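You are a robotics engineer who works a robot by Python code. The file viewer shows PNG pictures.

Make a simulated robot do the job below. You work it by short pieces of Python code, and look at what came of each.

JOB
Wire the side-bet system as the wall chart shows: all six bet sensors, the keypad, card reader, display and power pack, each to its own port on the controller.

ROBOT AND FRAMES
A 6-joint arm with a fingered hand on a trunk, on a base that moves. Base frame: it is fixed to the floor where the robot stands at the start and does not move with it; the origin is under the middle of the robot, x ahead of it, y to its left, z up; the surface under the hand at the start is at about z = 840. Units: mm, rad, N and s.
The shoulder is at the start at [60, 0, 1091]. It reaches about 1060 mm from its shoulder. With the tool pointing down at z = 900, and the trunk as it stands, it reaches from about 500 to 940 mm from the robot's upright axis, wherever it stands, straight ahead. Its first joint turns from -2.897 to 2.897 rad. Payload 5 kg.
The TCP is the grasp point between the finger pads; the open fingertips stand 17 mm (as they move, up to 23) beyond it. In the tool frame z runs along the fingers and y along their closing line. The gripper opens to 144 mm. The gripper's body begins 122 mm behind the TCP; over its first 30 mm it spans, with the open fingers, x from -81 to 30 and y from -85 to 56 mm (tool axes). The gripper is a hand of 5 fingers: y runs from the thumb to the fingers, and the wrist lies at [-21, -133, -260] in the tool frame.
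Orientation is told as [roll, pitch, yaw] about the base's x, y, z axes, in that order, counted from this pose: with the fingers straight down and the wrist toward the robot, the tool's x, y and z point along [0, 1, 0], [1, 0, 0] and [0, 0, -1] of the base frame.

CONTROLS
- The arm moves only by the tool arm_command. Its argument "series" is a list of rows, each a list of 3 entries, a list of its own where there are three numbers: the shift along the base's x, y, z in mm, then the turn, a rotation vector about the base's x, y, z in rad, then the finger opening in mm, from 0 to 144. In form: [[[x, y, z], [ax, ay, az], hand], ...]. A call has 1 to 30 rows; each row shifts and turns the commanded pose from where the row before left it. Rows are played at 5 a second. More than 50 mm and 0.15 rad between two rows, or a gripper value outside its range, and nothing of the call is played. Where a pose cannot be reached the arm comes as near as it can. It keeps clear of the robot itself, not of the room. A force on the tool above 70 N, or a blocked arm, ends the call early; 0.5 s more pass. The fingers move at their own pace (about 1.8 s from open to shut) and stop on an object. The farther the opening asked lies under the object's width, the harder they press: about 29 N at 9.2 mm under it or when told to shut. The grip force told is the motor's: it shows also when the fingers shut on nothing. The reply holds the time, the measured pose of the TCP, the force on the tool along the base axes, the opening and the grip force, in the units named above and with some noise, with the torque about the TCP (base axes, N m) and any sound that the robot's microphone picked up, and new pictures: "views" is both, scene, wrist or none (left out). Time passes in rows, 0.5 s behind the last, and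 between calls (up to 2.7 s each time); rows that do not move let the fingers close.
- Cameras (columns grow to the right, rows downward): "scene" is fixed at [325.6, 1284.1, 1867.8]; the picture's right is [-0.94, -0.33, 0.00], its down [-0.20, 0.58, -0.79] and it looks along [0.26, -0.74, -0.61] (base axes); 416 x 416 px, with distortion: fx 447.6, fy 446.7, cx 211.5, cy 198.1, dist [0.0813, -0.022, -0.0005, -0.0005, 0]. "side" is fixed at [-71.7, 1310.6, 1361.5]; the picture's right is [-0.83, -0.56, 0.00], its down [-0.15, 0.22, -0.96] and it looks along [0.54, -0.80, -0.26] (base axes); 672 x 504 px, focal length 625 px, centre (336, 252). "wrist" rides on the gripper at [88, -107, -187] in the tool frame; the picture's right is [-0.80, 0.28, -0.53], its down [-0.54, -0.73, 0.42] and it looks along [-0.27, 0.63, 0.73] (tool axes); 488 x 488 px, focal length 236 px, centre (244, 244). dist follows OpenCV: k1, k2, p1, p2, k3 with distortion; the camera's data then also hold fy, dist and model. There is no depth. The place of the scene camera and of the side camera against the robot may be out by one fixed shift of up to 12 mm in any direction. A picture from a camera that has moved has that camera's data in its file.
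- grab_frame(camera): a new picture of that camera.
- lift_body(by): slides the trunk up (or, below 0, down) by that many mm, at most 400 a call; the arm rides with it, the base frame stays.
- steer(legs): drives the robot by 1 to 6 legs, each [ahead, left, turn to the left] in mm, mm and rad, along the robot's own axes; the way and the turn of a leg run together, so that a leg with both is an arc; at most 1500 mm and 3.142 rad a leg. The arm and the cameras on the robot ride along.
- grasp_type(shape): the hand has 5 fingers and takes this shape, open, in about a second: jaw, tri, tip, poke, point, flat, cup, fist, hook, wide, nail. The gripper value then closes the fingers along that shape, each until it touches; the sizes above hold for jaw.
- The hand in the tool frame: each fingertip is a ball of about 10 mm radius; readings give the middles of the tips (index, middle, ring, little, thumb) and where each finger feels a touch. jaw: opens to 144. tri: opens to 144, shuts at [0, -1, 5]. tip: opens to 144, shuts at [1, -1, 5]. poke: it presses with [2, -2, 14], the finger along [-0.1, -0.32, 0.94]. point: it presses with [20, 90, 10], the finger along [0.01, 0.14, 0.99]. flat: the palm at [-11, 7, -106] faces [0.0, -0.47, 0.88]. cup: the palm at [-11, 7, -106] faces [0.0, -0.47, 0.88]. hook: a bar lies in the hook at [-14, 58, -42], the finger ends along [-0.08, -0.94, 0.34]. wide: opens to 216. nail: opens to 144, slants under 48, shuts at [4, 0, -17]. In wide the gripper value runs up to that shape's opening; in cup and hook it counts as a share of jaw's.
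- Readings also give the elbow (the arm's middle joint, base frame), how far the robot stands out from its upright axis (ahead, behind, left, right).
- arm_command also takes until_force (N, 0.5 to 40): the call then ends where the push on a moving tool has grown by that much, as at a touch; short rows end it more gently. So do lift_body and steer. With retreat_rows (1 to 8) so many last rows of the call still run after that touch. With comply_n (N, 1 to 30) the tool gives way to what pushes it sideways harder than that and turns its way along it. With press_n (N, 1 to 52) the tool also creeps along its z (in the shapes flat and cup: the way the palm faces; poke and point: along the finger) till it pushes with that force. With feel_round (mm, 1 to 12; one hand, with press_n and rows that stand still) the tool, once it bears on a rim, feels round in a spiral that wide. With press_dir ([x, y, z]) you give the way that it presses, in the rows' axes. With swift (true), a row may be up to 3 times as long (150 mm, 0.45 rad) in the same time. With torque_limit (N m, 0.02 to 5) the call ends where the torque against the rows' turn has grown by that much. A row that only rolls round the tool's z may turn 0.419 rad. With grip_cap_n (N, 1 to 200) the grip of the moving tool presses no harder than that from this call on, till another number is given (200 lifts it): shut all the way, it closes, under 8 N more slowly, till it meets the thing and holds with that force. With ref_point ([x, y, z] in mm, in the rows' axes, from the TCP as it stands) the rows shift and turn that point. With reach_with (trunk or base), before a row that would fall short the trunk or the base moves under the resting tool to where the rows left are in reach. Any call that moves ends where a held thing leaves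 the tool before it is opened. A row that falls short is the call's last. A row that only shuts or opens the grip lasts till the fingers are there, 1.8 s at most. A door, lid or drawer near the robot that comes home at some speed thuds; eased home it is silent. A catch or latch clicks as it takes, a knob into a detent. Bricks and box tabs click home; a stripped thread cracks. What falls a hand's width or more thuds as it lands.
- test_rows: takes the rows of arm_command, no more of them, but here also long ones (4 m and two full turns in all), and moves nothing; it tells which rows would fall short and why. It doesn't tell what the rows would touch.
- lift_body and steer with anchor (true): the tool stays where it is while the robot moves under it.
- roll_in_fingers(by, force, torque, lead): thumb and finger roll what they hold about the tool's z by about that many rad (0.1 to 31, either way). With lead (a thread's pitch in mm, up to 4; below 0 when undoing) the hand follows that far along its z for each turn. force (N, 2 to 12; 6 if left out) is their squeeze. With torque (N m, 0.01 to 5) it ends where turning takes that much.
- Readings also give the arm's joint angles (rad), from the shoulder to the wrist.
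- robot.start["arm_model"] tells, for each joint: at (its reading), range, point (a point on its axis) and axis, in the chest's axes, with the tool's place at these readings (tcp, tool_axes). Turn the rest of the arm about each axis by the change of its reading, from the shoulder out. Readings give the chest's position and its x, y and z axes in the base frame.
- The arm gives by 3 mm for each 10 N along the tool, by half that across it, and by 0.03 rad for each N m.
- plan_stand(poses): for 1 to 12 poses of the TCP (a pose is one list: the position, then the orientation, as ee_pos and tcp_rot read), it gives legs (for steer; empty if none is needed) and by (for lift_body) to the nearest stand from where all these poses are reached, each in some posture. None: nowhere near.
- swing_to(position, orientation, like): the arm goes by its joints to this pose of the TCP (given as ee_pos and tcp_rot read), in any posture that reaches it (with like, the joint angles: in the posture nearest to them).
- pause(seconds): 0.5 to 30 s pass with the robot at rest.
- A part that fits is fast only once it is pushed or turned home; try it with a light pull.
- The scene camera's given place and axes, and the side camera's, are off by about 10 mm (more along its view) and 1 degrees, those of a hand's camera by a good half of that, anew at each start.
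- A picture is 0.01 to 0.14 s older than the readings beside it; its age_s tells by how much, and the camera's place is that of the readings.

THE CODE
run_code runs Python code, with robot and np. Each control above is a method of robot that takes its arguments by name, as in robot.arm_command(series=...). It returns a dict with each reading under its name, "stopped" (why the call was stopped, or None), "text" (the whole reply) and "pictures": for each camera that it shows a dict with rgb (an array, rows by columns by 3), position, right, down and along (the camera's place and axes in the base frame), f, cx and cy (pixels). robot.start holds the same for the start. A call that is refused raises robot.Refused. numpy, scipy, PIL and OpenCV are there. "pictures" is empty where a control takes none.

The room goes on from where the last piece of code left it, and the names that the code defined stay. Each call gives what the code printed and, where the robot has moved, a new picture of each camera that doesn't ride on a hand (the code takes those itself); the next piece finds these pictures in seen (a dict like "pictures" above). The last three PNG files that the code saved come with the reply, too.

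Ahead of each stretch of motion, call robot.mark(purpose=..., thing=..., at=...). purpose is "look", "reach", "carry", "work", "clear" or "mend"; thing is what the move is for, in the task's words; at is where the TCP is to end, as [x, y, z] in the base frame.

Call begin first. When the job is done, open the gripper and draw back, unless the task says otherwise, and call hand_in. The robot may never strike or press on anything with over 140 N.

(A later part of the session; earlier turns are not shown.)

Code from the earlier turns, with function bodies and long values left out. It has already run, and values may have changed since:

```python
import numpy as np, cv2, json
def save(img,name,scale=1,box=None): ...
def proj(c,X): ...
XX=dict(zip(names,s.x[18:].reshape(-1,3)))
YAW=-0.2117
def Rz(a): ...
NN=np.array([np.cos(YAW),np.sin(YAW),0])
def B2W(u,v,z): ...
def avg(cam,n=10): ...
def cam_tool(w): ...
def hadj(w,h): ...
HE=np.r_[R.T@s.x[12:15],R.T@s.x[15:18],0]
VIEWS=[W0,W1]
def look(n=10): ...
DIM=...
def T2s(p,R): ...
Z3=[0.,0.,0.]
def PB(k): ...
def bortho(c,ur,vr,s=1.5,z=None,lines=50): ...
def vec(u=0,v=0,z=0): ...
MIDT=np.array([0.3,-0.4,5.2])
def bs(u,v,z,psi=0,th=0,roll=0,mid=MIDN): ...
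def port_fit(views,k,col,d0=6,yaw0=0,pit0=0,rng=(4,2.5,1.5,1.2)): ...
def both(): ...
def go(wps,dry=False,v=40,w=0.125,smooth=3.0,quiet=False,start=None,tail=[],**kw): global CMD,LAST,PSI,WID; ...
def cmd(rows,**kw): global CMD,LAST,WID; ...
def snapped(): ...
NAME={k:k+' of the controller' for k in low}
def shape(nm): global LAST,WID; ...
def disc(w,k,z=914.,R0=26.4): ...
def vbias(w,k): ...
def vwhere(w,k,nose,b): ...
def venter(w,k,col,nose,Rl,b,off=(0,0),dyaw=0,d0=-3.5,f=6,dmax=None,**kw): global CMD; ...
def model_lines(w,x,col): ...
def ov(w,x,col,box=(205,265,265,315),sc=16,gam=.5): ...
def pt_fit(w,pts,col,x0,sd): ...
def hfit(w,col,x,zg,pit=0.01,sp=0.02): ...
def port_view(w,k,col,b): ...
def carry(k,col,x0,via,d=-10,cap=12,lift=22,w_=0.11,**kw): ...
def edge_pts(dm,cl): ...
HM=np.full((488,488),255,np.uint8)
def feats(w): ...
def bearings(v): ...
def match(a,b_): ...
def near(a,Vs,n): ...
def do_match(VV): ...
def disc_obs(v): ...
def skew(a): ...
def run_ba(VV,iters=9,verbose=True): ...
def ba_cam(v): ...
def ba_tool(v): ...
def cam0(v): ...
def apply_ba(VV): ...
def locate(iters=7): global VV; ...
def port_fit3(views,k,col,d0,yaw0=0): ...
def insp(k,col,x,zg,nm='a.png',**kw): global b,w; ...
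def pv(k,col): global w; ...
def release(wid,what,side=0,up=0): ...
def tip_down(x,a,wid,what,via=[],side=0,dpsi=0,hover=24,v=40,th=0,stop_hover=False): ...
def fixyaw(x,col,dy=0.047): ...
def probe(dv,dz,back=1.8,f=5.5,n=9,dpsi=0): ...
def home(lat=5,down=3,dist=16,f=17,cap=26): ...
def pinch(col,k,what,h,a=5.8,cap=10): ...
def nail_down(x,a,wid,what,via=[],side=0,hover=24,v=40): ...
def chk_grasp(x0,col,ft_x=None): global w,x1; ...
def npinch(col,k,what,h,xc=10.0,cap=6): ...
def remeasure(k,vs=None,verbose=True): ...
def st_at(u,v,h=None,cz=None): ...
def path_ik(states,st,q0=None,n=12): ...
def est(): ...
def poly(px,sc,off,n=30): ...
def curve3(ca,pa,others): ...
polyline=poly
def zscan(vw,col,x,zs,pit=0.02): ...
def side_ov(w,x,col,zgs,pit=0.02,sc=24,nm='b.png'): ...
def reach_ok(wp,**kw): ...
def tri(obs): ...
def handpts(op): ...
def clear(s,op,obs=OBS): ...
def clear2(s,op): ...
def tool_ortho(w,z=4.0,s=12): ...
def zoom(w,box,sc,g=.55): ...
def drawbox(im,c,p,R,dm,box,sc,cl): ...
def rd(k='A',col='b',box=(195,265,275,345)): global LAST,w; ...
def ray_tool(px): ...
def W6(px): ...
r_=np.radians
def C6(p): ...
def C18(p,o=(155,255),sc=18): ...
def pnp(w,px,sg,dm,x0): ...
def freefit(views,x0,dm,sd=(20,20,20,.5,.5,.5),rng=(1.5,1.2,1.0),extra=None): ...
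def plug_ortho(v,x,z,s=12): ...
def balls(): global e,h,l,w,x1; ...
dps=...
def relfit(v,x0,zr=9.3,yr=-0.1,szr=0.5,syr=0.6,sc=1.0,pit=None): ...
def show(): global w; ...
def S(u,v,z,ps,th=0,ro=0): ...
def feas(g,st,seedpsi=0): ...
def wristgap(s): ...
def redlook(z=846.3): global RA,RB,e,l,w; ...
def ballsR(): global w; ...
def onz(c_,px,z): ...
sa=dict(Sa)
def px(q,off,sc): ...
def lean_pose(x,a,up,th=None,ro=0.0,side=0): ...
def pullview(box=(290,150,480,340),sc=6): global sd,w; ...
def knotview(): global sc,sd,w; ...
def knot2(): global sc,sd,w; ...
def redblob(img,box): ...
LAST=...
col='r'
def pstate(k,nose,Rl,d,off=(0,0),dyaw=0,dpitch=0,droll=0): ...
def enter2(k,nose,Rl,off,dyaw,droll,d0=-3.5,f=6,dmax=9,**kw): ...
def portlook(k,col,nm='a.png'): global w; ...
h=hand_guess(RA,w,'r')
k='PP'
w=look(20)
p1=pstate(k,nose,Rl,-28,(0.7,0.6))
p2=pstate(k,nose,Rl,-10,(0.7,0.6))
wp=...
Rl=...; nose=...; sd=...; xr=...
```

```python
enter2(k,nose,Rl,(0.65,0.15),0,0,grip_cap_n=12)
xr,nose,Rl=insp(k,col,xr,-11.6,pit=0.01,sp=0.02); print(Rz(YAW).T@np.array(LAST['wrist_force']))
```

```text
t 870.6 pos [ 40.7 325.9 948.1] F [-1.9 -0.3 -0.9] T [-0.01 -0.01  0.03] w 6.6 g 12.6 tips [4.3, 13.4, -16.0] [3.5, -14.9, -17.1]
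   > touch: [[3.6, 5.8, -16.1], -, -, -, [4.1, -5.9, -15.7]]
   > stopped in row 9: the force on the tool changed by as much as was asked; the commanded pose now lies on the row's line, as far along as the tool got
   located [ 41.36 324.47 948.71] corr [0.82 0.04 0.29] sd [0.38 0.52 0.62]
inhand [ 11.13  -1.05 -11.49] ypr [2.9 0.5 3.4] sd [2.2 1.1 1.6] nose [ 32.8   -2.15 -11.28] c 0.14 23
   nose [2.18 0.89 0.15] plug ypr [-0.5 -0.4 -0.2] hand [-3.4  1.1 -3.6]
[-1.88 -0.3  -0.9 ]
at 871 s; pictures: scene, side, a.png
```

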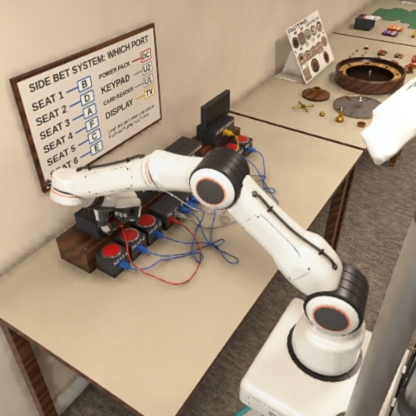

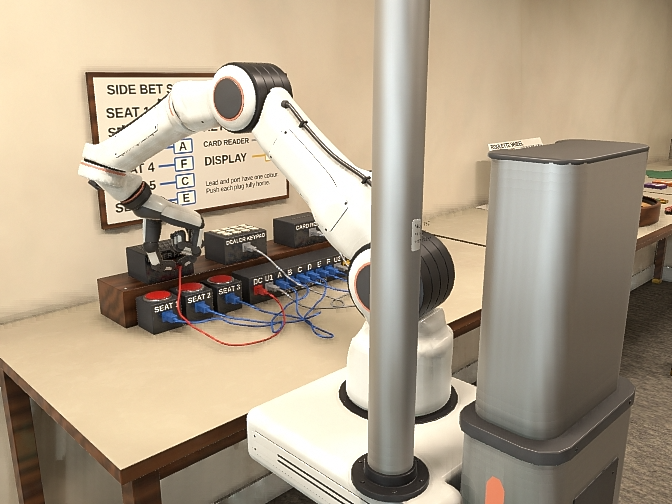

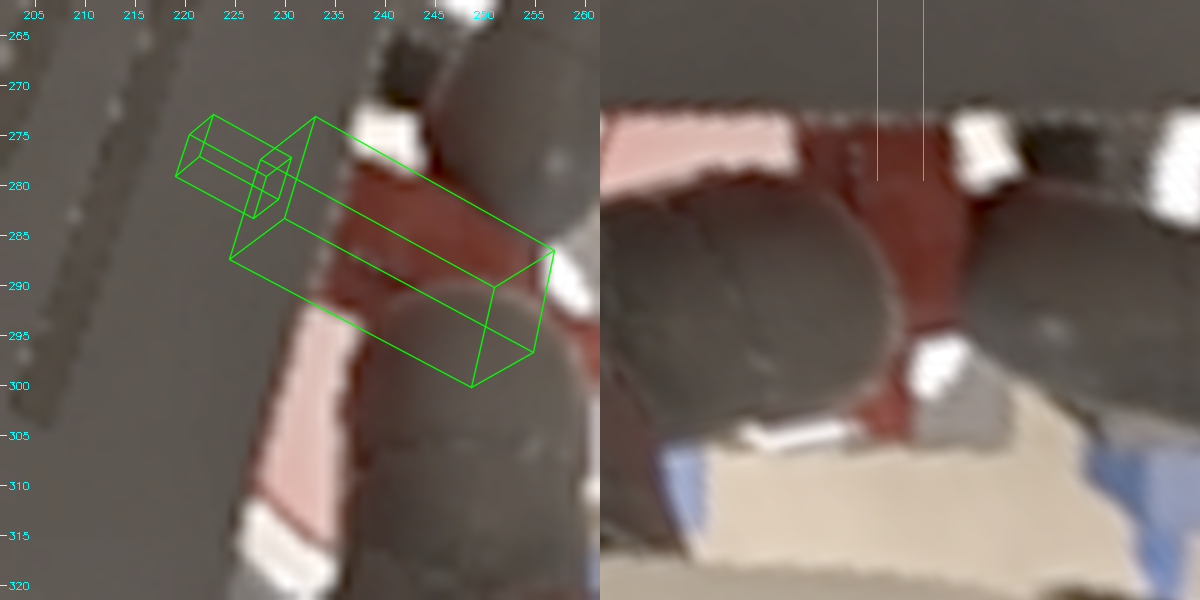

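```python
cmd([[vec(1.2,0.1,0),Z3,0.] for i in range(12)],until_force=16,grip_cap_n=16)
print(snapped(),Rz(YAW).T@np.array(LAST['wrist_force']))
if not LAST['stopped'] or 'left the tool' not in LAST['stopped']: xr,nose,Rl=insp(k,col,xr,-11.6,pit=0.01,sp=0.02)
portlook(k,col,'b.png')
```

```text
t 873.4 pos [ 50.1 326.4 947.2] F [-14.   -0.    0.4] T [-0.   -0.22 -0.02] w 5.8 g 16.1 tips [5.0, 13.9, -15.9] [0.5, -14.2, -18.3]
   > touch: [[2.4, 6.4, -14.7], -, -, -, [0.4, -5.7, -14.0]]
   > heard: snap
True [-14.    -0.04   0.4 ]
   located [ 51.9  324.94 947.87] corr [ 0.38  0.16 -0.12] sd [0.3  0.33 0.36]
inhand [ 13.32  -0.23 -11.47] ypr [-0.6  0.6  3.4] sd [11.9  1.1  1.7] nose [ 35.01   0.   -11.25] c 0.01 6
   nose [14.77 -1.15 -0.51] plug ypr [-4.3 -0.6  0. ] hand [-3.8  1.2 -3.4]
   located [ 52.44 324.46 947.73] corr [ 0.91 -0.32 -0.26] sd [0.23 0.3  0.28]
balls [array([-15.6, -13.3,   4.2]), array([-18.3,  15.2,   4.8])] [-3.8  1.2 -3.4]
at 873 s; pictures: scene, side, a.png, b.png
```

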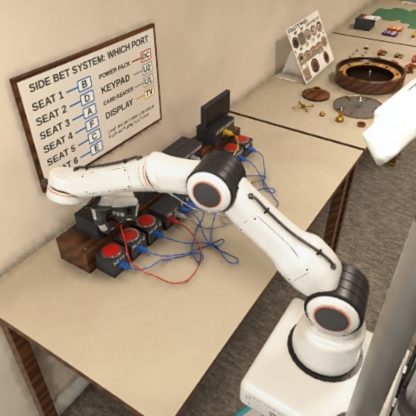

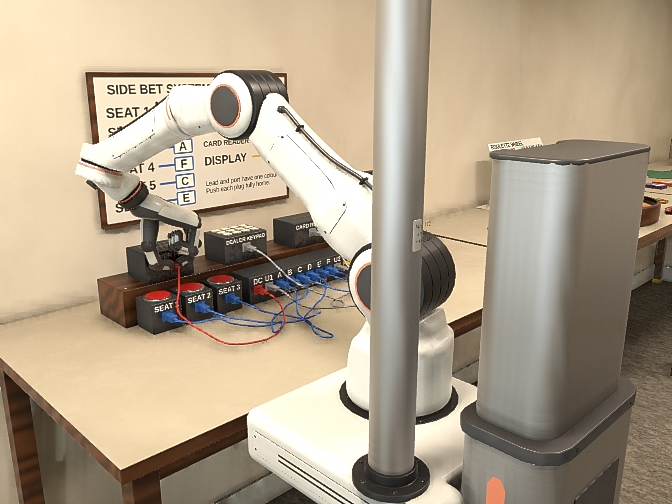

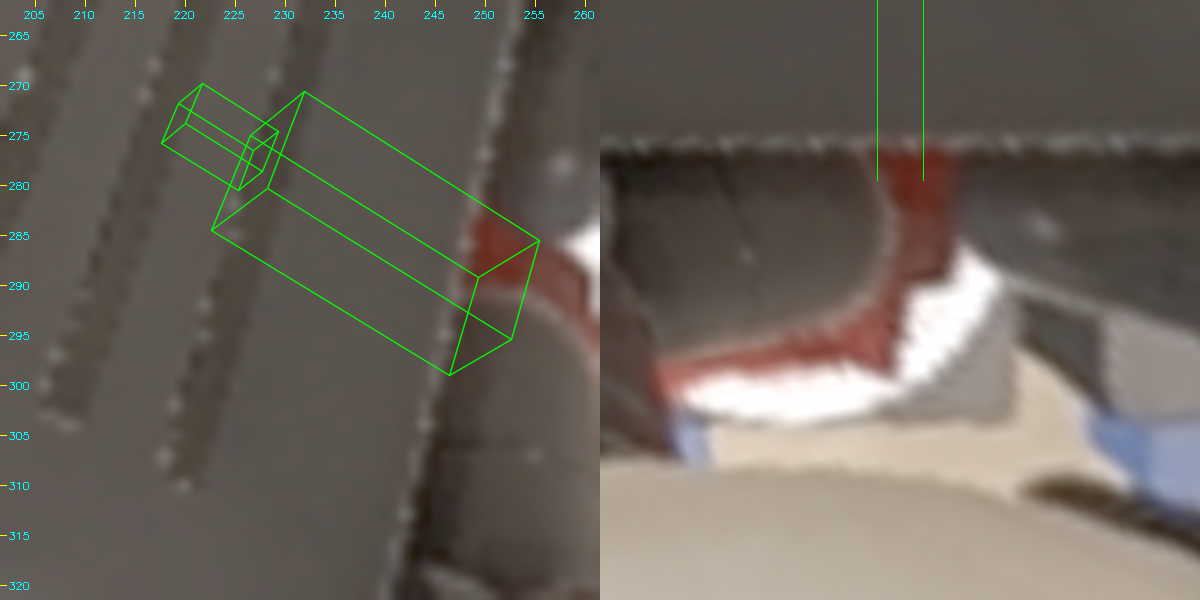

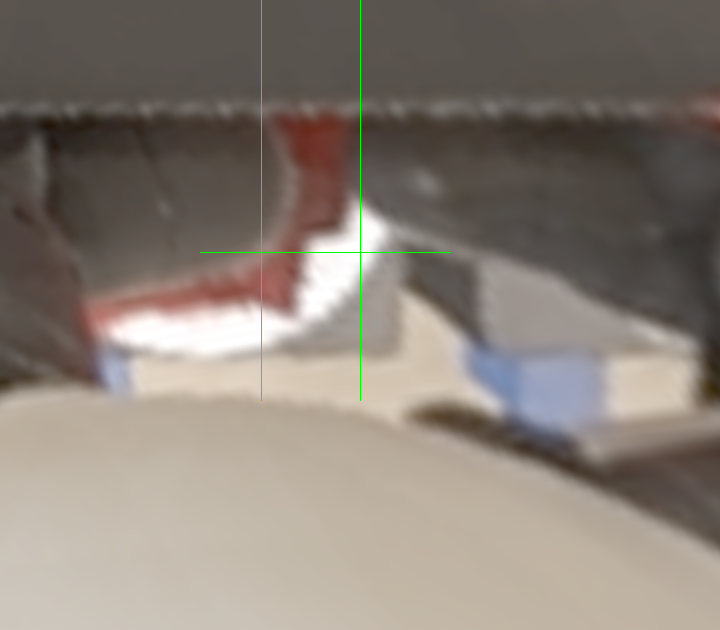

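```python
release(24,'red plug in the power pack')
s_0=both()
go([(s_0[0]-3,s_0[1],s_0[2]+14,*s_0[3:],25,8),(s_0[0]-38,s_0[1]-5,s_0[2]+40,0,0,-0.03,27,18)],smooth=1.3)
portlook(k,col); x,(p_,R_),im=port_fit([w],'PP','r',d0=7.1); save(im,'b.png'); save(zoom(w,(0,0,488,488),2,.65),'c.png')
```

```text
t 875.2 pos [ 53.  327.1 949.2] F [-0.2  0.6  0.2] T [-0.    0.01  0.  ] w 24.5 g 0.0 tips [5.0, 23.9, -16.3] [2.6, -22.9, -18.9]
rows 6 ikerr 0.0 margins [2.7  1.28 1.15 1.65 1.17 1.5 ] min|j6| 1.62 maxstep 0.07 end [-0.16  0.6   0.    1.37 -1.17  1.62  1.46]
t 876.9 pos [ 14.1 321.6 988.7] F [-0.5  0.3  0. ] T [-0.01 -0.02  0.  ] w 26.0 g 0.1 tips [4.5, 24.4, -15.4] [3.5, -23.9, -17.7]
   err [ 0.    0.86 -0.07] [0.1 0.  0.2]
   located [ 15.19 320.69 988.45] corr [-0.16 -0.91 -0.74] sd [0.23 0.25 0.32]
balls [array([-52.1, -27.8,  44.1]), array([-53.2,  20.5,  45.2])] [ 0.1 -0.  -1.4]
PP gap 1.28 off [ 1.31 -0.11] ypr [ 0.8 -1.   0.2] sd [0.43 0.43 0.58] [2.  3.5 1.8] c 0.1 61
at 877 s; pictures: scene, side, a.png, b.png, c.png
```

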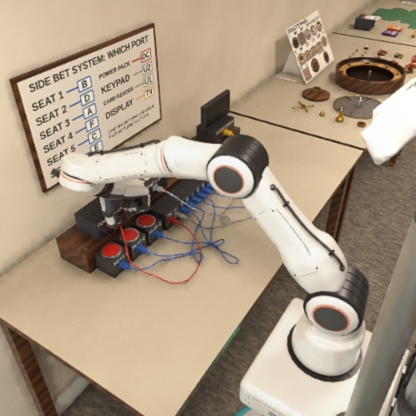

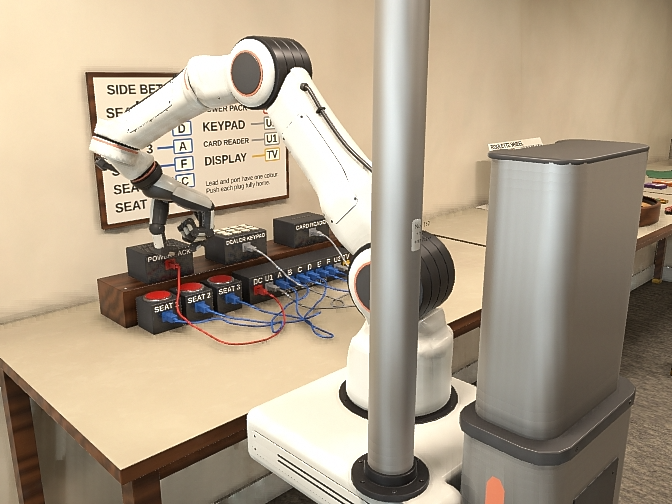

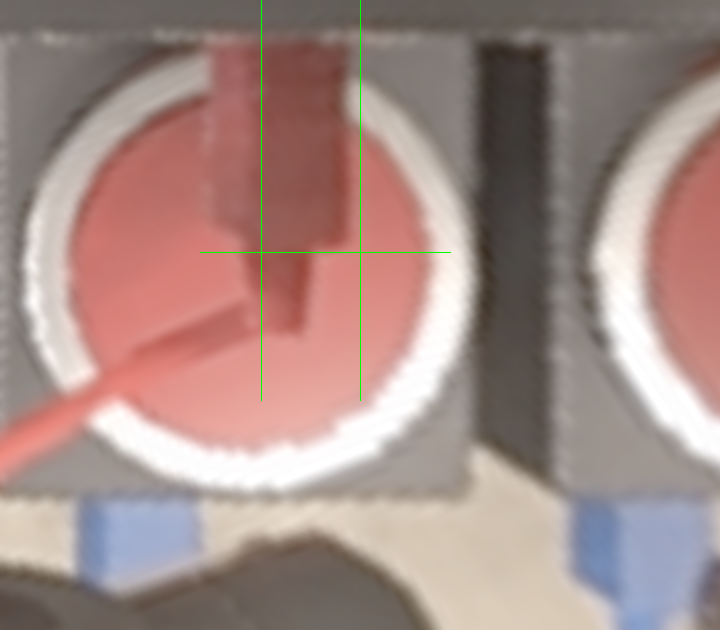

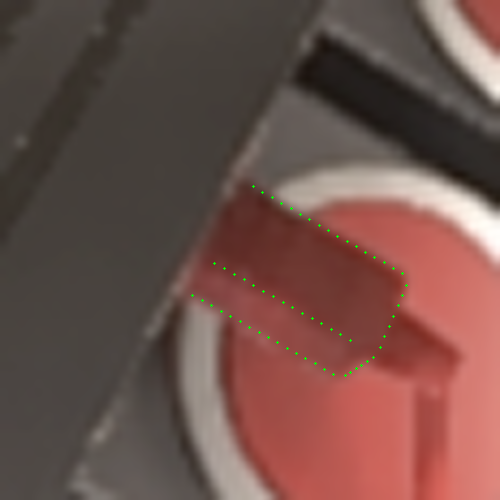

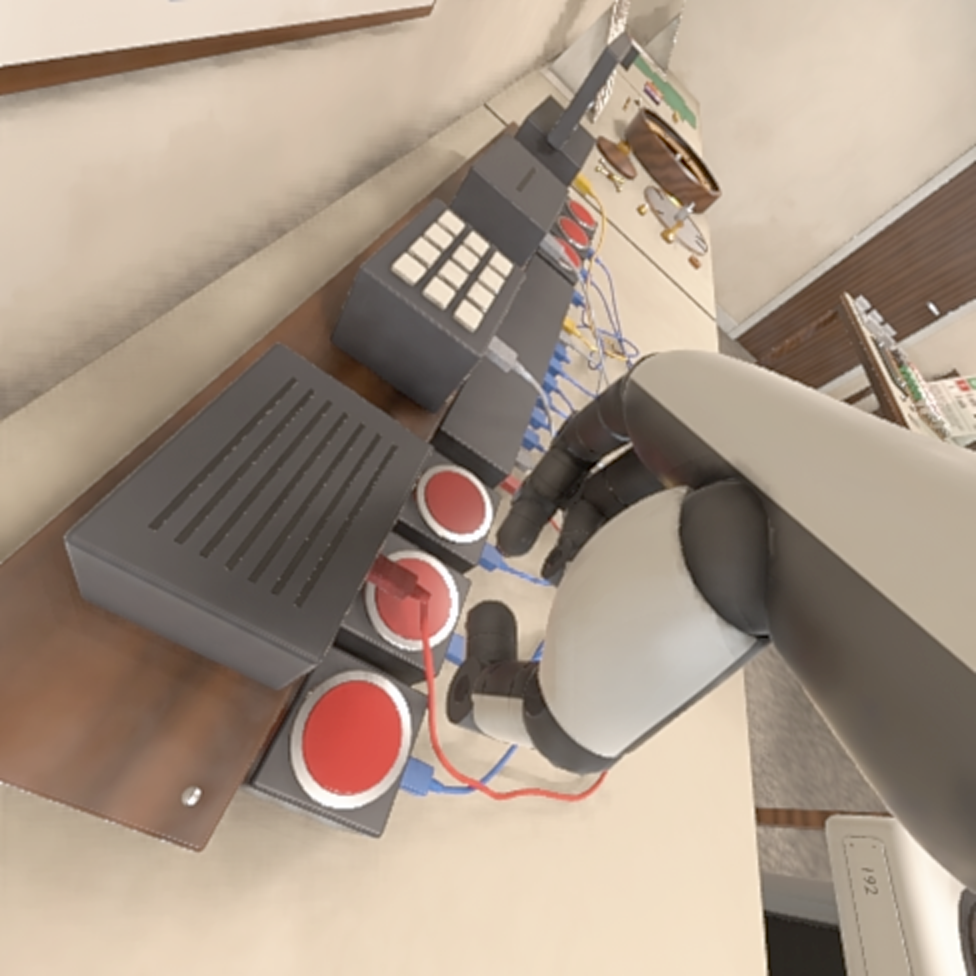

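```python
wp=[(-100,250,1005,0,0,-0.01,30,35),(-105,-195,965,0,0,0,40,45)]
if reach_ok(wp,smooth=2.5):
    robot.mark(purpose='look',thing='plugs that the red lead tugged',at=[float(q) for q in B2W(*wp[-1][:3])])
    go(wp,smooth=2.5)
    w=look(30); locate(); save(zoom(w,(0,0,488,488),2.4,.65),'a.png'); ims=[]
    for kk,cc_ in(('D','b'),('E','b'),('F','b'),('U2','g'),('TV','y'),('S4','b'),('S5','b'),('S6','b'),('DP','y'),('CR','g')):
        try:
            x,_,im=port_fit([w],kk,cc_,d0=DIM[cc_][3]-1.5,rng=(2.5,1.5,1.2)); ims.append(cv2.resize(im,(300,300)))
        except Exception as ex: print(kk,ex); ims.append(np.zeros((300,300,3),np.uint8))
    save(np.vstack([np.hstack(ims[:5]),np.hstack(ims[5:])]),'b.png')
    c=dict(hadj(w,HE)); c['rgb']=(255*(w['rgb']/255.)**.6).astype(np.uint8); save(bortho(c,(-80,10),(-420,30),s=3.4,z=881.5,lines=1000),'c.png')
```

```text
every row is in reach
rows 17 ikerr 0.0 margins [2.15 1.35 0.73 1.7  1.25 1.48] min|j6| 0.99 maxstep 0.11 end [ 0.71  0.71  0.    1.24 -0.92  0.99  0.96]
t 881.4 pos [-105.6 -194.1  967.7] F [-0.   0.1 -0.8] T [0.01 0.01 0.  ] w 39.4 g 0.1 tips [3.3, 29.9, -16.0] [1.8, -30.9, -18.0]
   err [-0.9   0.04  2.62] [ 0.  -0.2  0. ]
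   located [-105.72 -194.43  967.52] corr [0.98 0.3  0.41] sd [0.17 0.24 0.3 ]
D gap 1.08 off [0.43 0.03] ypr [ 1.  -3.2 -2.2] sd [0.16 0.21 0.6 ] [0.7 2.3 0.8] c 0.08 43
E gap 1.35 off [1.13 0.18] ypr [ 2.7 -2.4 -6.4] sd [0.13 0.15 0.58] [0.5 1.6 0.9] c 0.29 71
F gap 1.43 off [-0.12 -0.07] ypr [ 1.1 -1.   0.2] sd [0.35 0.28 0.59] [0.7 3.8 2.3] c 0.07 50
U2 gap 1.98 off [1.09 0.13] ypr [4.8 3.  4.2] sd [0.13 0.2  0.59] [0.7 1.9 1.6] c 0.19 89
TV gap 2.32 off [ 1.32 -0.06] ypr [1.  3.7 0.6] sd [0.11 0.26 0.59] [0.7 1.4 2. ] c 0.1 78
S4 gap 1.02 off [0.27 0.14] ypr [-2.3  2.2  1. ] sd [0.34 0.42 0.58] [2.1 3.6 1.9] c 0.2 71
S5 gap 1.22 off [0.09 0.17] ypr [-2.4 -0.4 -0.6] sd [0.32 0.57 0.56] [2.4 2.9 1.8] c 0.11 79
S6 gap 0.87 off [-0.3  0.1] ypr [-0.8  0.3 -0. ] sd [0.34 0.65 0.53] [3.3 3.  1.7] c 0.03 77
DP gap 1.59 off [0.05 0.47] ypr [-3.9 -0.3 -5. ] sd [0.27 0.71 0.49] [1.4 1.5 1.4] c 0.3 103
CR gap 1.5 off [0. 0.] ypr [0. 0. 0.] sd [10.   1.2  0.6] [11.5  4.6  2.3] c 0.0 0
at 881 s; pictures: scene, side, a.png, b.png, c.png
```

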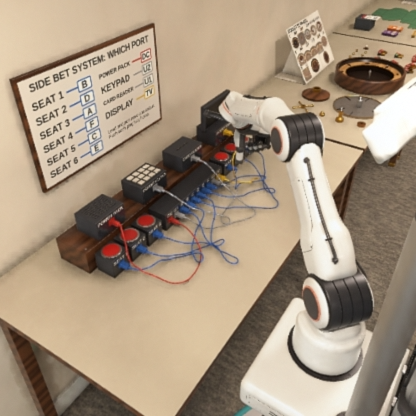

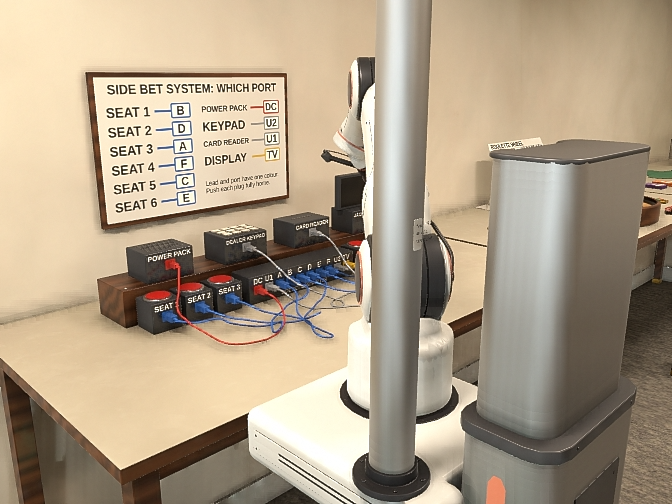

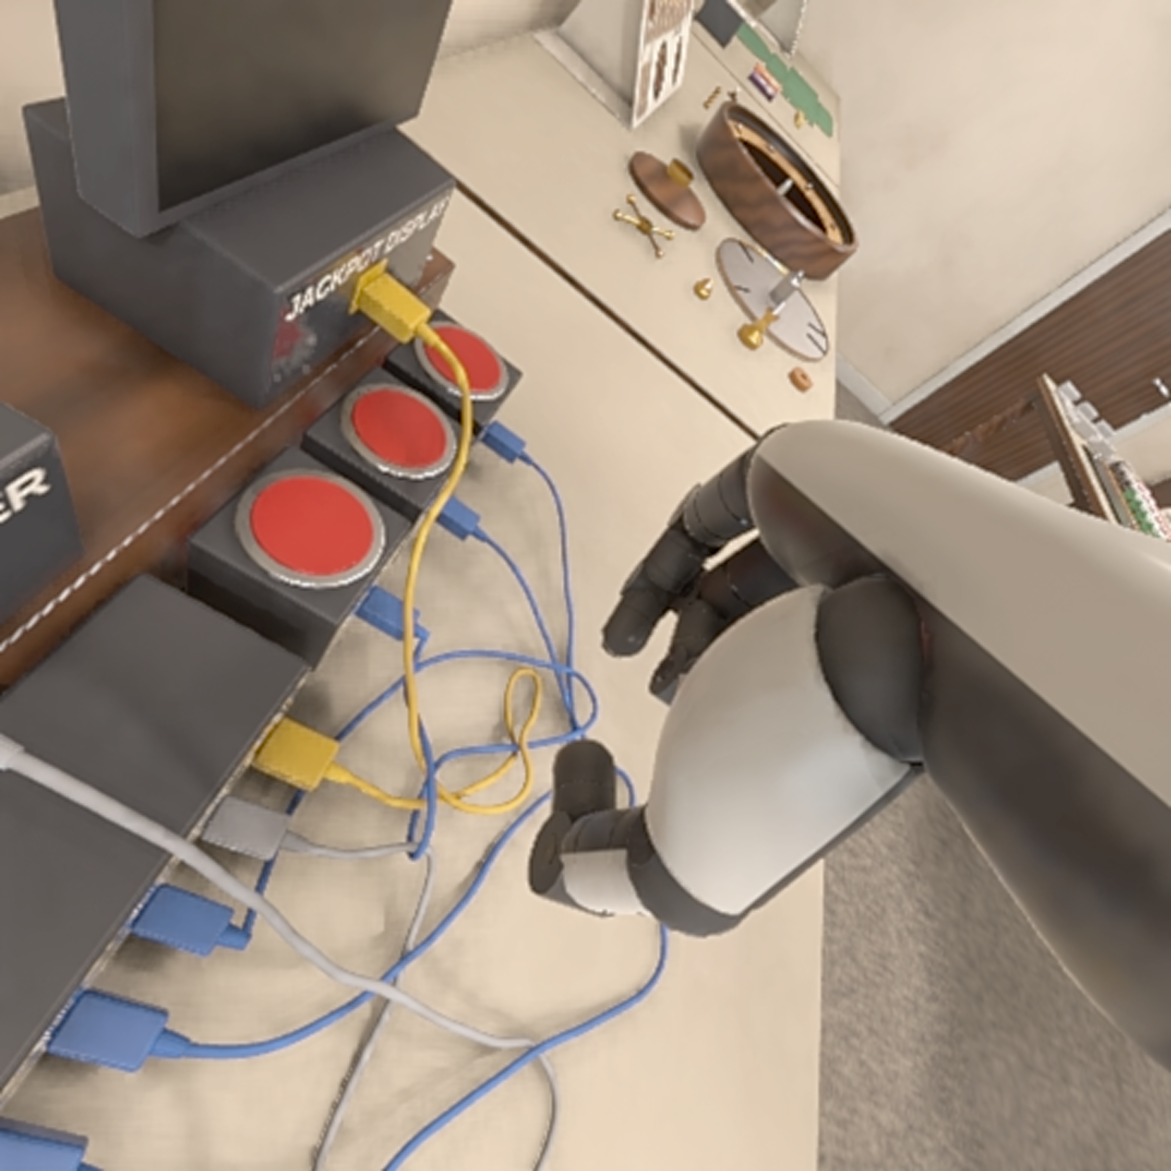

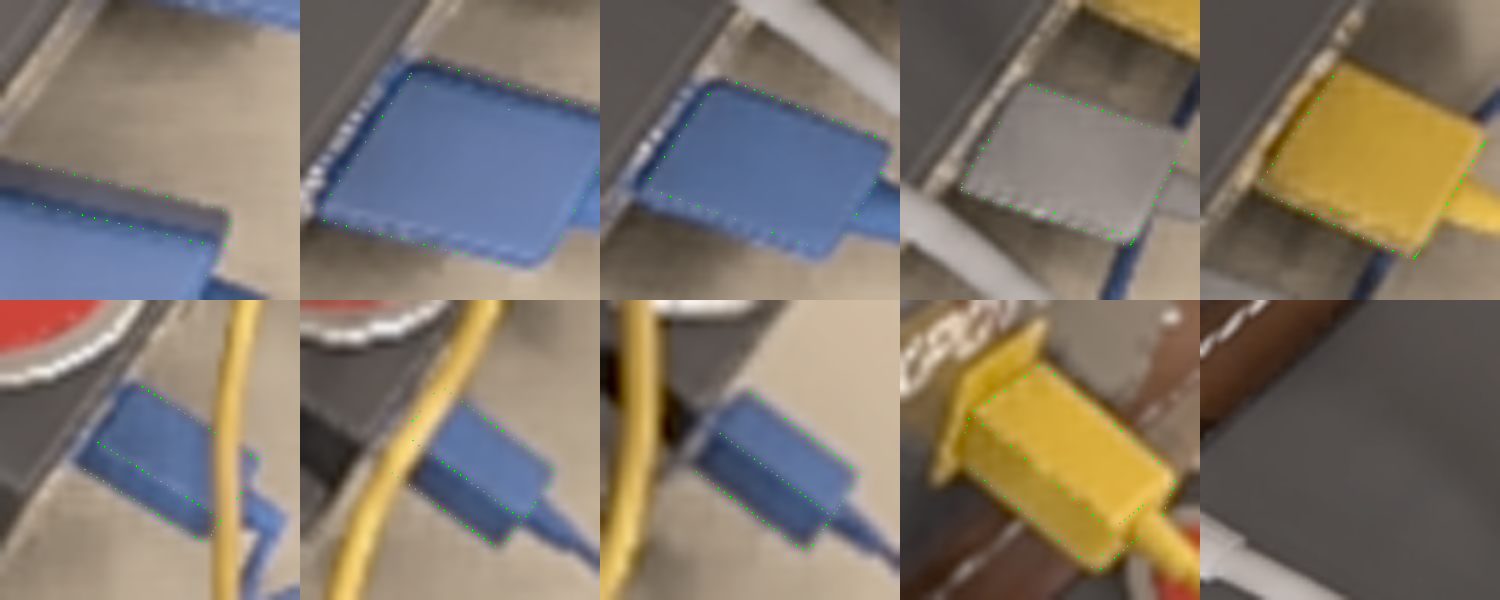

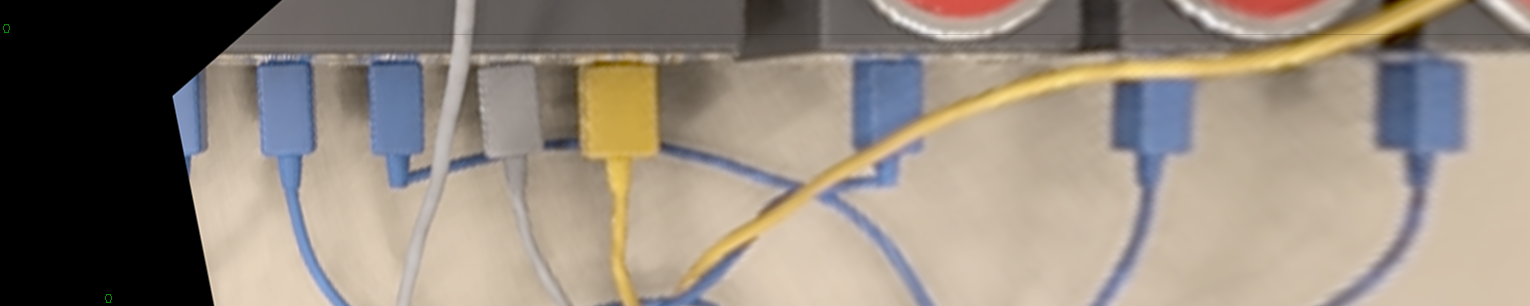

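```python
import io,contextlib
def hist(kk,cc_,t0,maxd=330,step=1):
    out=[]
    for i,v in enumerate(VIEWS):
        if 'r' not in v or v['r']['time']<t0: continue
        c=hadj(v,HE); P=XX[kk]-NN*26; q=proj(c,P[None])[0]; d=np.linalg.norm(P-c['position'])
        if d>maxd or (P-c['position'])@c['along']<20 or not((q>15).all() and (q<473).all()) or not HM[int(q[1]),int(q[0])]: continue
        with contextlib.redirect_stdout(io.StringIO()) as f:
            try: x,_,im=port_fit([v],kk,cc_,d0=DIM[cc_][3]-1.6,rng=(2.5,1.5,1.2))
            except Exception: continue
        s=f.getvalue().strip(); n=int(s.split()[-1])
        if n>45: print(round(v['r']['time']),round(d),s)
hist('TV','y',150); print(); hist('U2','g',190)
```

```text
175 308 TV gap 1.52 off [0.36 0.18] ypr [ 1.9  0.4 -1.4] sd [0.26 0.52 0.54] [1.7 2.2 1.4] c 0.17 99
188 198 TV gap 1.28 off [-0.09  0.21] ypr [-0.8  1.8  2.4] sd [0.15 0.18 0.57] [0.6 2.2 1.4] c 0.1 65
189 208 TV gap 1.41 off [0.28 0.16] ypr [-1.5  2.5  0.6] sd [0.35 0.31 0.58] [0.8 2.8 1.3] c 0.19 58
192 210 TV gap 1.02 off [0.63 0.3 ] ypr [-1.   2.3  2.6] sd [0.32 0.37 0.58] [0.9 2.7 1.6] c 0.27 51
192 210 TV gap 1.25 off [0.3  0.14] ypr [-0.8  1.5  0.4] sd [0.35 0.37 0.58] [0.9 3.2 1.4] c 0.19 53
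194 211 TV gap 0.87 off [1.38 0.24] ypr [0.4 6.4 2.3] sd [0.31 0.34 0.58] [0.9 2.8 1.5] c 0.29 49
212 211 TV gap 0.92 off [0.65 0.24] ypr [-1.2  7.3  2.6] sd [0.34 0.38 0.58] [1.  3.2 1.4] c 0.28 47
221 213 TV gap 1.11 off [0.13 0.21] ypr [-3.3  3.9  1.9] sd [0.35 0.36 0.58] [0.9 2.8 1.3] c 0.21 53
226 216 TV gap 1.37 off [0.16 0.1 ] ypr [-2.4  1.9  0.4] sd [0.47 0.47 0.58] [1.2 3.  1.3] c 0.28 50
230 315 TV gap 0.74 off [-0.18  0.27] ypr [-2.6  0.9 -2.3] sd [0.2  0.59 0.54] [1.5 1.9 1.4] c 0.17 99
258 296 TV gap 1.39 off [-0.2  0.2] ypr [-3.   1.4 -1.2] sd [0.31 0.77 0.53] [2.1 2.3 1.3] c 0.16 60
476 321 TV gap 1.32 off [-0.63  0.3 ] ypr [-2.1 -1.2 -0.5] sd [0.32 0.85 0.52] [2.2 2.3 1.4] c 0.19 61
479 325 TV gap 1.45 off [-0.62  0.26] ypr [-3.8  0.8 -0.2] sd [0.34 0.89 0.54] [2.3 2.4 1.4] c 0.12 54
481 328 TV gap 1.27 off [-0.69  0.31] ypr [-4.   1.2 -0.9] sd [0.36 0.93 0.54] [2.2 2.4 1.5] c 0.13 52
654 316 TV gap 1.54 off [-0.12  0.25] ypr [-5.9  3.2 -2.5] sd [0.29 0.86 0.51] [1.7 1.9 1.2] c 0.22 51
655 315 TV gap 1.47 off [-0.07  0.25] ypr [-4.1  2.  -3. ] sd [0.29 0.84 0.51] [1.7 1.9 1.2] c 0.19 52
656 327 TV gap 1.3 off [0.01 0.22] ypr [-4.5  2.4 -2.8] sd [0.24 0.8  0.5 ] [1.6 1.7 1.1] c 0.19 56
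723 321 TV gap -0.04 off [1.76 0.63] ypr [1.7 1.6 1.9] sd [0.2  0.58 0.55] [1.6 2.3 1.5] c 0.27 68
735 297 TV gap -0.06 off [0.37 0.19] ypr [3.3 3.7 0.2] sd [0.22 0.8  0.53] [1.6 2.  1.9] c 0.19 46
735 297 TV gap -0.08 off [0.36 0.19] ypr [3.2 3.7 0.2] sd [0.22 0.8  0.53] [1.6 2.  1.9] c 0.18 46
736 290 TV gap -0.13 off [0.97 0.67] ypr [1.2 1.8 5. ] sd [0.24 0.81 0.53] [1.8 2.2 1.6] c 0.42 52
737 288 TV gap -0.14 off [1.21 0.64] ypr [0.3 1.4 3.3] sd [0.24 0.8  0.52] [1.6 2.  1.2] c 0.34 58
738 286 TV gap 0.11 off [0.8  0.29] ypr [ 2.9  1.5 -1.4] sd [0.22 0.76 0.52] [1.4 1.9 1.7] c 0.15 48
739 286 TV gap 0.03 off [1.44 0.63] ypr [0.1 1.6 2.7] sd [0.22 0.77 0.52] [1.5 1.8 1. ] c 0.28 56
740 289 TV gap -0.17 off [0.34 0.34] ypr [1.  4.1 2.3] sd [0.23 0.73 0.54] [1.6 2.1 1.5] c 0.3 56
742 287 TV gap -0.36 off [0.26 0.34] ypr [2.2 4.8 2.9] sd [0.22 0.75 0.53] [1.6 2.  1.7] c 0.3 55
745 284 TV gap -0.2 off [0.26 0.13] ypr [ 2.4  2.5 -1.2] sd [0.2  0.79 0.53] [1.4 1.9 2.1] c 0.19 46
748 288 TV gap 0.25 off [0.31 0.16] ypr [ 2.4  2.2 -1.8] sd [0.18 0.76 0.52] [1.3 1.6 2. ] c 0.16 54
749 291 TV gap 0.37 off [1.   0.38] ypr [1.3 1.8 0.1] sd [0.19 0.65 0.54] [1.4 2.  1.7] c 0.21 57
751 307 TV gap 0.23 off [1.41 0.67] ypr [1.4 1.3 2.6] sd [0.2  0.61 0.53] [1.6 2.1 1.4] c 0.3 69
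751 307 TV gap 0.24 off [1.41 0.67] ypr [1.4 1.4 2.6] sd [0.2  0.61 0.53] [1.6 2.1 1.4] c 0.3 69
881 288 TV gap 2.32 off [ 1.31 -0.06] ypr [1.  3.6 0.8] sd [0.11 0.26 0.59] [0.7 1.4 2. ] c 0.1 79

230 293 U2 gap 0.69 off [0.26 0.34] ypr [-1.7  2.8 -2.8] sd [0.21 0.55 0.55] [1.8 2.4 1.7] c 0.2 103
476 296 U2 gap 2.53 off [ 0.16 -0.01] ypr [ 4.1 -0.1  0.5] sd [0.46 0.79 0.55] [2.6 2.6 2. ] c 0.08 49
510 320 U2 gap 1.59 off [-0.58  0.37] ypr [-1.3  3.4 -3.1] sd [0.39 0.87 0.53] [4.4 3.4 1.6] c 0.21 57
513 322 U2 gap 0.95 off [-0.74  0.35] ypr [-1.8  3.4 -2. ] sd [0.44 0.96 0.56] [3.  2.9 1.7] c 0.2 46
655 290 U2 gap 2.49 off [-1.19  0.48] ypr [ 1.7  0.8 -3.1] sd [0.43 0.88 0.54] [2.3 2.3 1.5] c 0.25 46
725 325 U2 gap 1.08 off [1.26 0.53] ypr [6.3 0.8 2.5] sd [0.3  0.81 0.52] [2.9 2.5 1.4] c 0.33 50
726 318 U2 gap 0.79 off [1.13 0.49] ypr [4.5 0.7 1.6] sd [0.29 0.83 0.52] [3.2 2.5 1.4] c 0.3 49
727 317 U2 gap 0.95 off [0.79 0.44] ypr [4.  0.5 2.5] sd [0.29 0.86 0.52] [2.8 2.4 1.5] c 0.33 51
731 322 U2 gap 0.7 off [0.1  0.27] ypr [4.1 1.9 4. ] sd [0.29 0.87 0.53] [3.  2.6 1.5] c 0.31 49
732 321 U2 gap 0.4 off [0.03 0.27] ypr [3.8 1.6 4.5] sd [0.29 0.85 0.52] [3.7 2.9 1.6] c 0.31 49
735 324 U2 gap 0.97 off [1.39 0.7 ] ypr [4.  0.3 3.5] sd [0.26 0.84 0.49] [2.5 2.  1.3] c 0.25 59
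735 324 U2 gap 0.9 off [1.42 0.71] ypr [4.7 0.8 3.5] sd [0.25 0.84 0.49] [2.5 2.  1.3] c 0.26 59
736 316 U2 gap 0.69 off [0.44 0.3 ] ypr [3.4 1.4 2.6] sd [0.28 0.87 0.52] [3.  2.4 1.5] c 0.29 53
737 314 U2 gap 0.75 off [0.81 0.47] ypr [5.7 1.8 2.9] sd [0.24 0.88 0.52] [2.2 2.1 1.4] c 0.32 57
738 312 U2 gap 0.61 off [1.2  0.65] ypr [4.9 0.5 3.4] sd [0.26 0.86 0.51] [2.7 2.2 1.4] c 0.33 57
739 312 U2 gap 0.65 off [0.37 0.28] ypr [3.2 1.1 2.4] sd [0.26 0.85 0.52] [2.8 2.2 1.6] c 0.24 52
742 313 U2 gap 0.79 off [-0.12  0.07] ypr [2.7 1.7 1.7] sd [0.32 0.86 0.53] [3.7 2.7 1.6] c 0.15 46
745 311 U2 gap 1.51 off [1.06 0.61] ypr [-2.1 -2.2  3.8] sd [0.32 0.81 0.48] [2.6 1.9 1.2] c 0.23 63
748 315 U2 gap 0.88 off [1.31 0.65] ypr [4.1 1.7 3.1] sd [0.21 0.8  0.47] [2.1 1.6 1. ] c 0.16 68
749 316 U2 gap 0.75 off [1.04 0.54] ypr [6.3 1.  2.8] sd [0.34 0.73 0.52] [3.5 3.1 1.7] c 0.27 62
881 283 U2 gap 1.97 off [1.1  0.13] ypr [4.9 3.2 4.1] sd [0.14 0.2  0.59] [0.7 1.9 1.6] c 0.19 87
at 881 s; pictures: none, as the robot has not moved
```

```python
w=look(80); locate(); c=dict(hadj(w,HE)); c['rgb']=(255*(w['rgb']/255.)**.7).astype(np.uint8)
ims=[]
for kk,cc_ in(('E','b'),('F','b'),('U2','g'),('TV','y')):
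    P=PB(kk); o=bortho(c,(P[0]-45,P[0]+8),(P[1]-15,P[1]+15),s=12,z=P[2]+0.4+DIM[cc_][2]/2,lines=1000).copy()[:636,:360].copy()
    for uu in(0,-1.2,-28): r=int((8-uu)*12); cv2.line(o,(0,r),(40,r),(0,255,0),1); cv2.line(o,(320,r),(360,r),(0,255,0),1)
    ims.append(o)
save(np.hstack(ims),'a.png')
for kk,cc_ in(('E','b'),('F','b'),('U2','g'),('TV','y')): port_fit([w],kk,cc_,d0=DIM[cc_][3]-1.5,rng=(2.5,1.5,1.2))
# overhead cords, from this wrist view and the earlier side picture
sa['rgb']=sd['rgb']; cw=hadj(w,HE)
crw=poly([(10,760),(170,840),(260,910),(340,975),(390,992),(470,1030),(535,1048)],2.4,(0,0),n=2)
crs=poly([(975,75),(1030,115),(1090,180),(1150,265),(1200,345)],8,(200,225)); crs=np.vstack([crs,poly([(180,0),(400,340),(520,490)],12,(315,240))])
curve3(cw,crw,[(sa,crs)])
print()
dpw=poly([(440,345),(465,410),(450,480),(415,550),(408,660),(418,760),(445,795)],2.4,(0,0),n=2)
dps=poly([(440,410),(490,450),(480,540),(400,620),(362,700),(345,860)],10,(335,180))
curve3(cw,dpw,[(sa,dps)])
```

```text
located [-105.84 -194.25  967.65] corr [0.85 0.48 0.53] sd [0.17 0.23 0.27]
E gap 1.46 off [1.32 0.26] ypr [ 2.7 -2.8 -6.8] sd [0.12 0.15 0.58] [0.5 1.5 0.9] c 0.32 73
F gap 1.59 off [ 0.1  -0.06] ypr [ 1.2 -0.7  0. ] sd [0.36 0.28 0.59] [0.7 3.8 2.3] c 0.09 52
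U2 gap 2.13 off [1.27 0.12] ypr [4.7 3.4 4.2] sd [0.14 0.21 0.59] [0.7 1.9 1.6] c 0.19 87
TV gap 2.45 off [ 1.49 -0.07] ypr [1.  3.7 0.8] sd [0.11 0.26 0.59] [0.7 1.4 2. ] c 0.11 79
Traceback (most recent call last):
  File "code416", line 11, in <module>
    crw=poly([(10,760),(170,840),(260,910),(340,975),(390,992),(470,1030),(535,1048)],2.4,(0,0),n=2)
TypeError: poly() got an unexpected keyword argument 'n'
at 881 s; pictures: a.png
```

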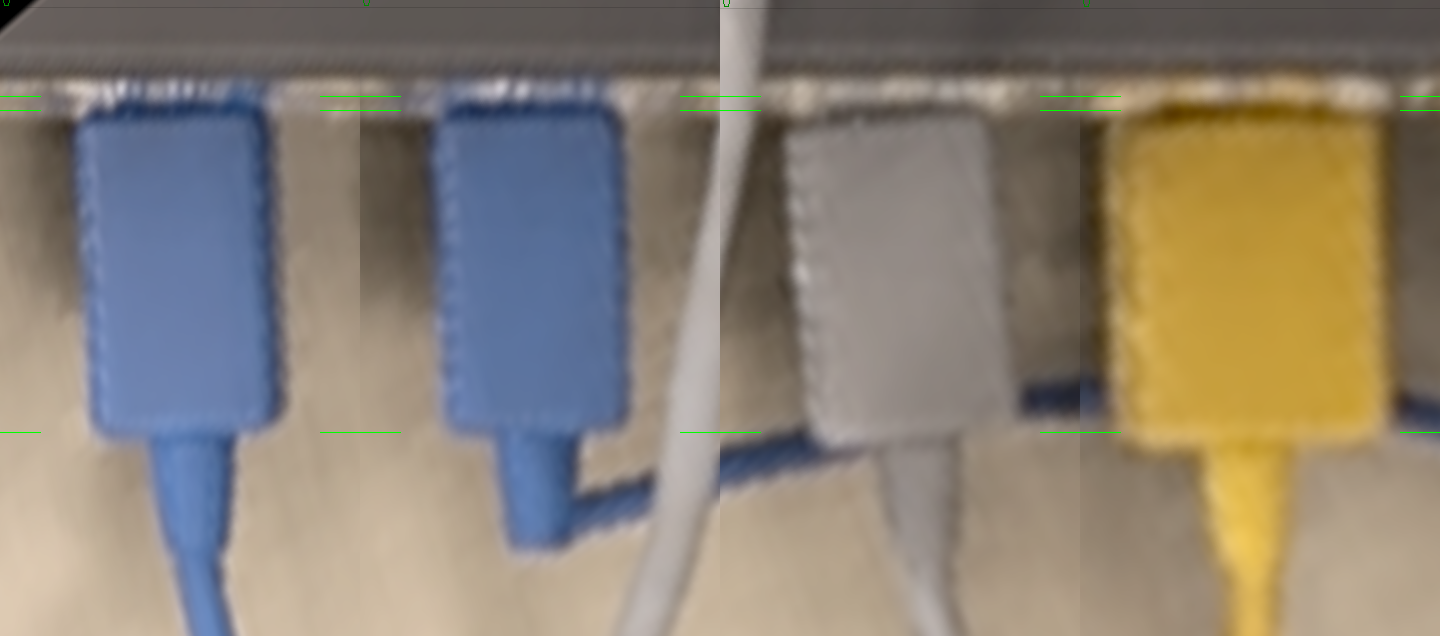

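```python
crw=polyline([(10,760),(170,840),(260,910),(340,975),(390,992),(470,1030),(535,1048)],2.4,(0,0),n=2)
crs=np.vstack([polyline([(975,75),(1030,115),(1090,180),(1150,265),(1200,345)],8,(200,225)),polyline([(180,0),(400,340),(520,490)],12,(315,240)),polyline([(380,655),(500,760),(590,830)],11,(330,225))])
curve3(cw,crw,[(sa,crs)]) if 'cw' in globals() else None
print()
dpw=polyline([(440,345),(465,410),(450,480),(415,550),(408,660),(418,760),(445,795)],2.4,(0,0),n=2)
dps=polyline([(440,410),(490,450),(480,540),(400,620),(362,700),(345,860)],10,(335,180))
curve3(cw,dpw,[(sa,dps)])
save(bortho(c,(-160,10),(-260,-30),s=5,z=876,lines=20),'a.png')
```

```text
[  35. -103.  960.] [0.4]
[  15. -102.  955.] [0.1]
[  -6. -102.  945.] [0.1]
[-22. -99. 939.] [0.1]
[-39. -96. 922.] [0.2]
[-58. -92. 909.] [0.1]
[-76. -88. 906.] [0.1]
[-91. -88. 886.] [0.1]
[-105.  -89.  876.] [0.2]
[-129.  -88.  861.] [2.2]
[-151.  -87.  859.] [0.1]
[-173.  -88.  848.] [0.1]
[-195.  -90.  842.] [0.7]

[  33. -342.  952.] [0.1]
[  15. -310.  966.] [0.1]
[   4. -317.  948.] [0.1]
[  -3. -307.  934.] [0.]
[ -10. -288.  929.] [0.1]
[ -12. -269.  922.] [0.2]
[ -15. -253.  911.] [0.1]
[ -28. -229.  904.] [0.2]
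[ -42. -212.  886.] [0.1]
[ -57. -194.  879.] [0.2]
[ -71. -174.  879.] [1.1]
[ -79. -168.  884.] [0.2]
[ -86. -161.  894.] [0.1]
at 881 s; pictures: a.png
```

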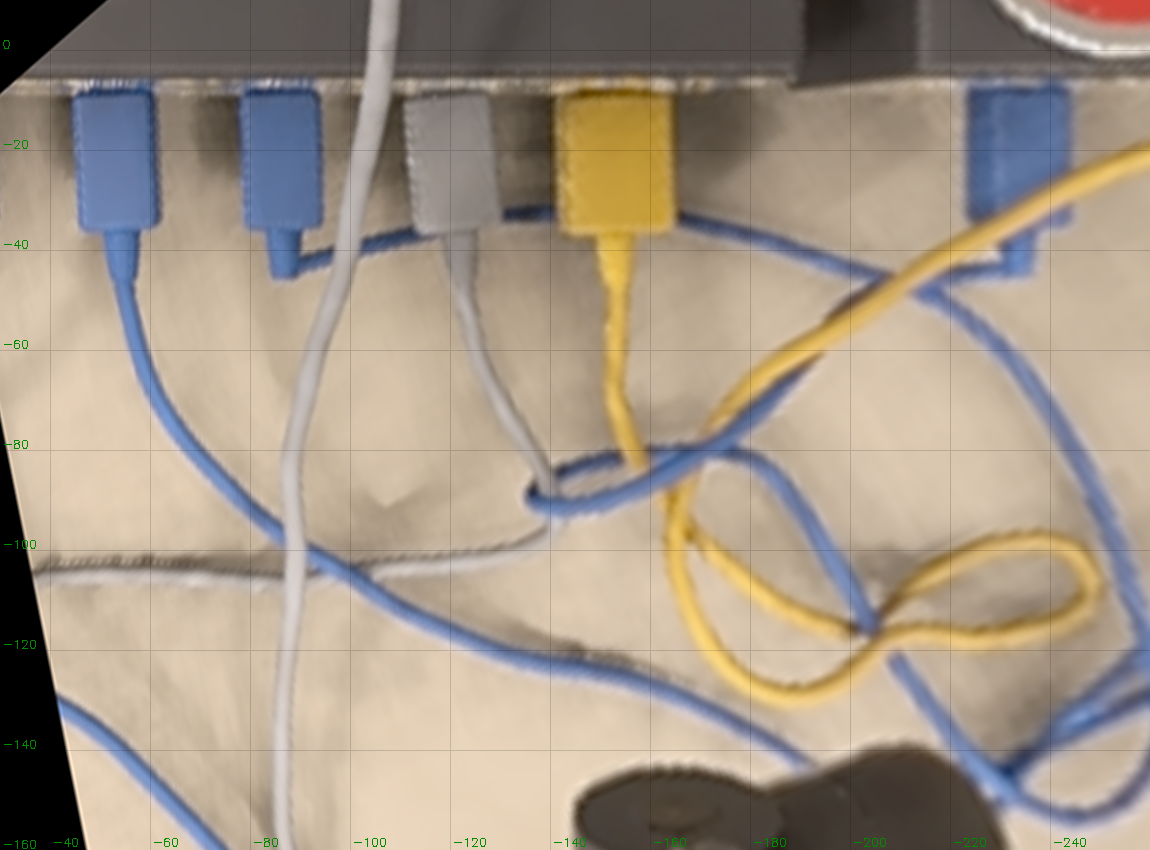

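```python
P=PB('TV'); t=bs(P[0]-40.5,P[1]+1.0,P[2]+1.0,r_(-2),r_(2),r_(-3),mid=MIDT)
robot.mark(purpose='mend',thing='yellow plug in the TV port',at=[float(q) for q in B2W(*t[:3])])
s0=T2s(*cam_tool(w)); shape('tip'); CMD=None
u1=t.copy(); u1[0]-=22; u1[1]-=5; u1[2]=950; u2=t.copy(); u2[0]-=3; u2[2]+=24
print(clear(t,10,{'ctl':((-7.4,60),(-180,168),(840,908)),'U2':((-36.5,-7),(-129,-111),(871,880)),'U2r':((-50,-36),(-126,-118),(872,879)),'TVp':((-36.7,-7),(-163,-142),(870.5,881))}))
go([(*u1,12,25),(*u2,11,14),(*t,11,7)],start=s0,smooth=1.3)
portlook('TV','y')
```

```text
t 882.3 pos [-106.5 -194.4  967.2] F [ 1.8 -0.5 -0.6] T [-0.01 -0.01  0.02] w 133.2 g 0.1 tips [-0.3, 78.8, 4.8] [0.5, -82.1, 3.6]
{'ctl': 27.2, 'U2': 0.1, 'U2r': -4.1, 'TVp': 0.3}
rows 18 ikerr 0.0 margins [2.16 1.22 1.21 1.78 1.86 1.69] min|j6| 0.93 maxstep 0.03 end [ 0.59  0.84  0.    1.26 -1.08  0.93  1.31]
t 886.3 pos [ -47.2 -152.2  879.4] F [-0.6 -0.5 -0.8] T [-0.    0.01 -0.01] w 10.3 g 0.1 tips [2.0, 15.1, 6.2] [0.5, -16.4, 4.7]
   > touch: [-, -, -, -, [1.1, -28.5, 2.0]]
   err [ 1.22 -0.6  -2.05] [-0.  -0.  -0.1]
   located [ -46.95 -153.39  879.14] corr [ 0.54 -1.39 -0.3 ] sd [0.1  0.14 0.15]
balls [array([-37.9, -15.9,  -1.7]), array([-38.4,  15.6,  -1.9])] [-1.9  1.9 -3. ]
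at 886 s; pictures: scene, side, a.png
```

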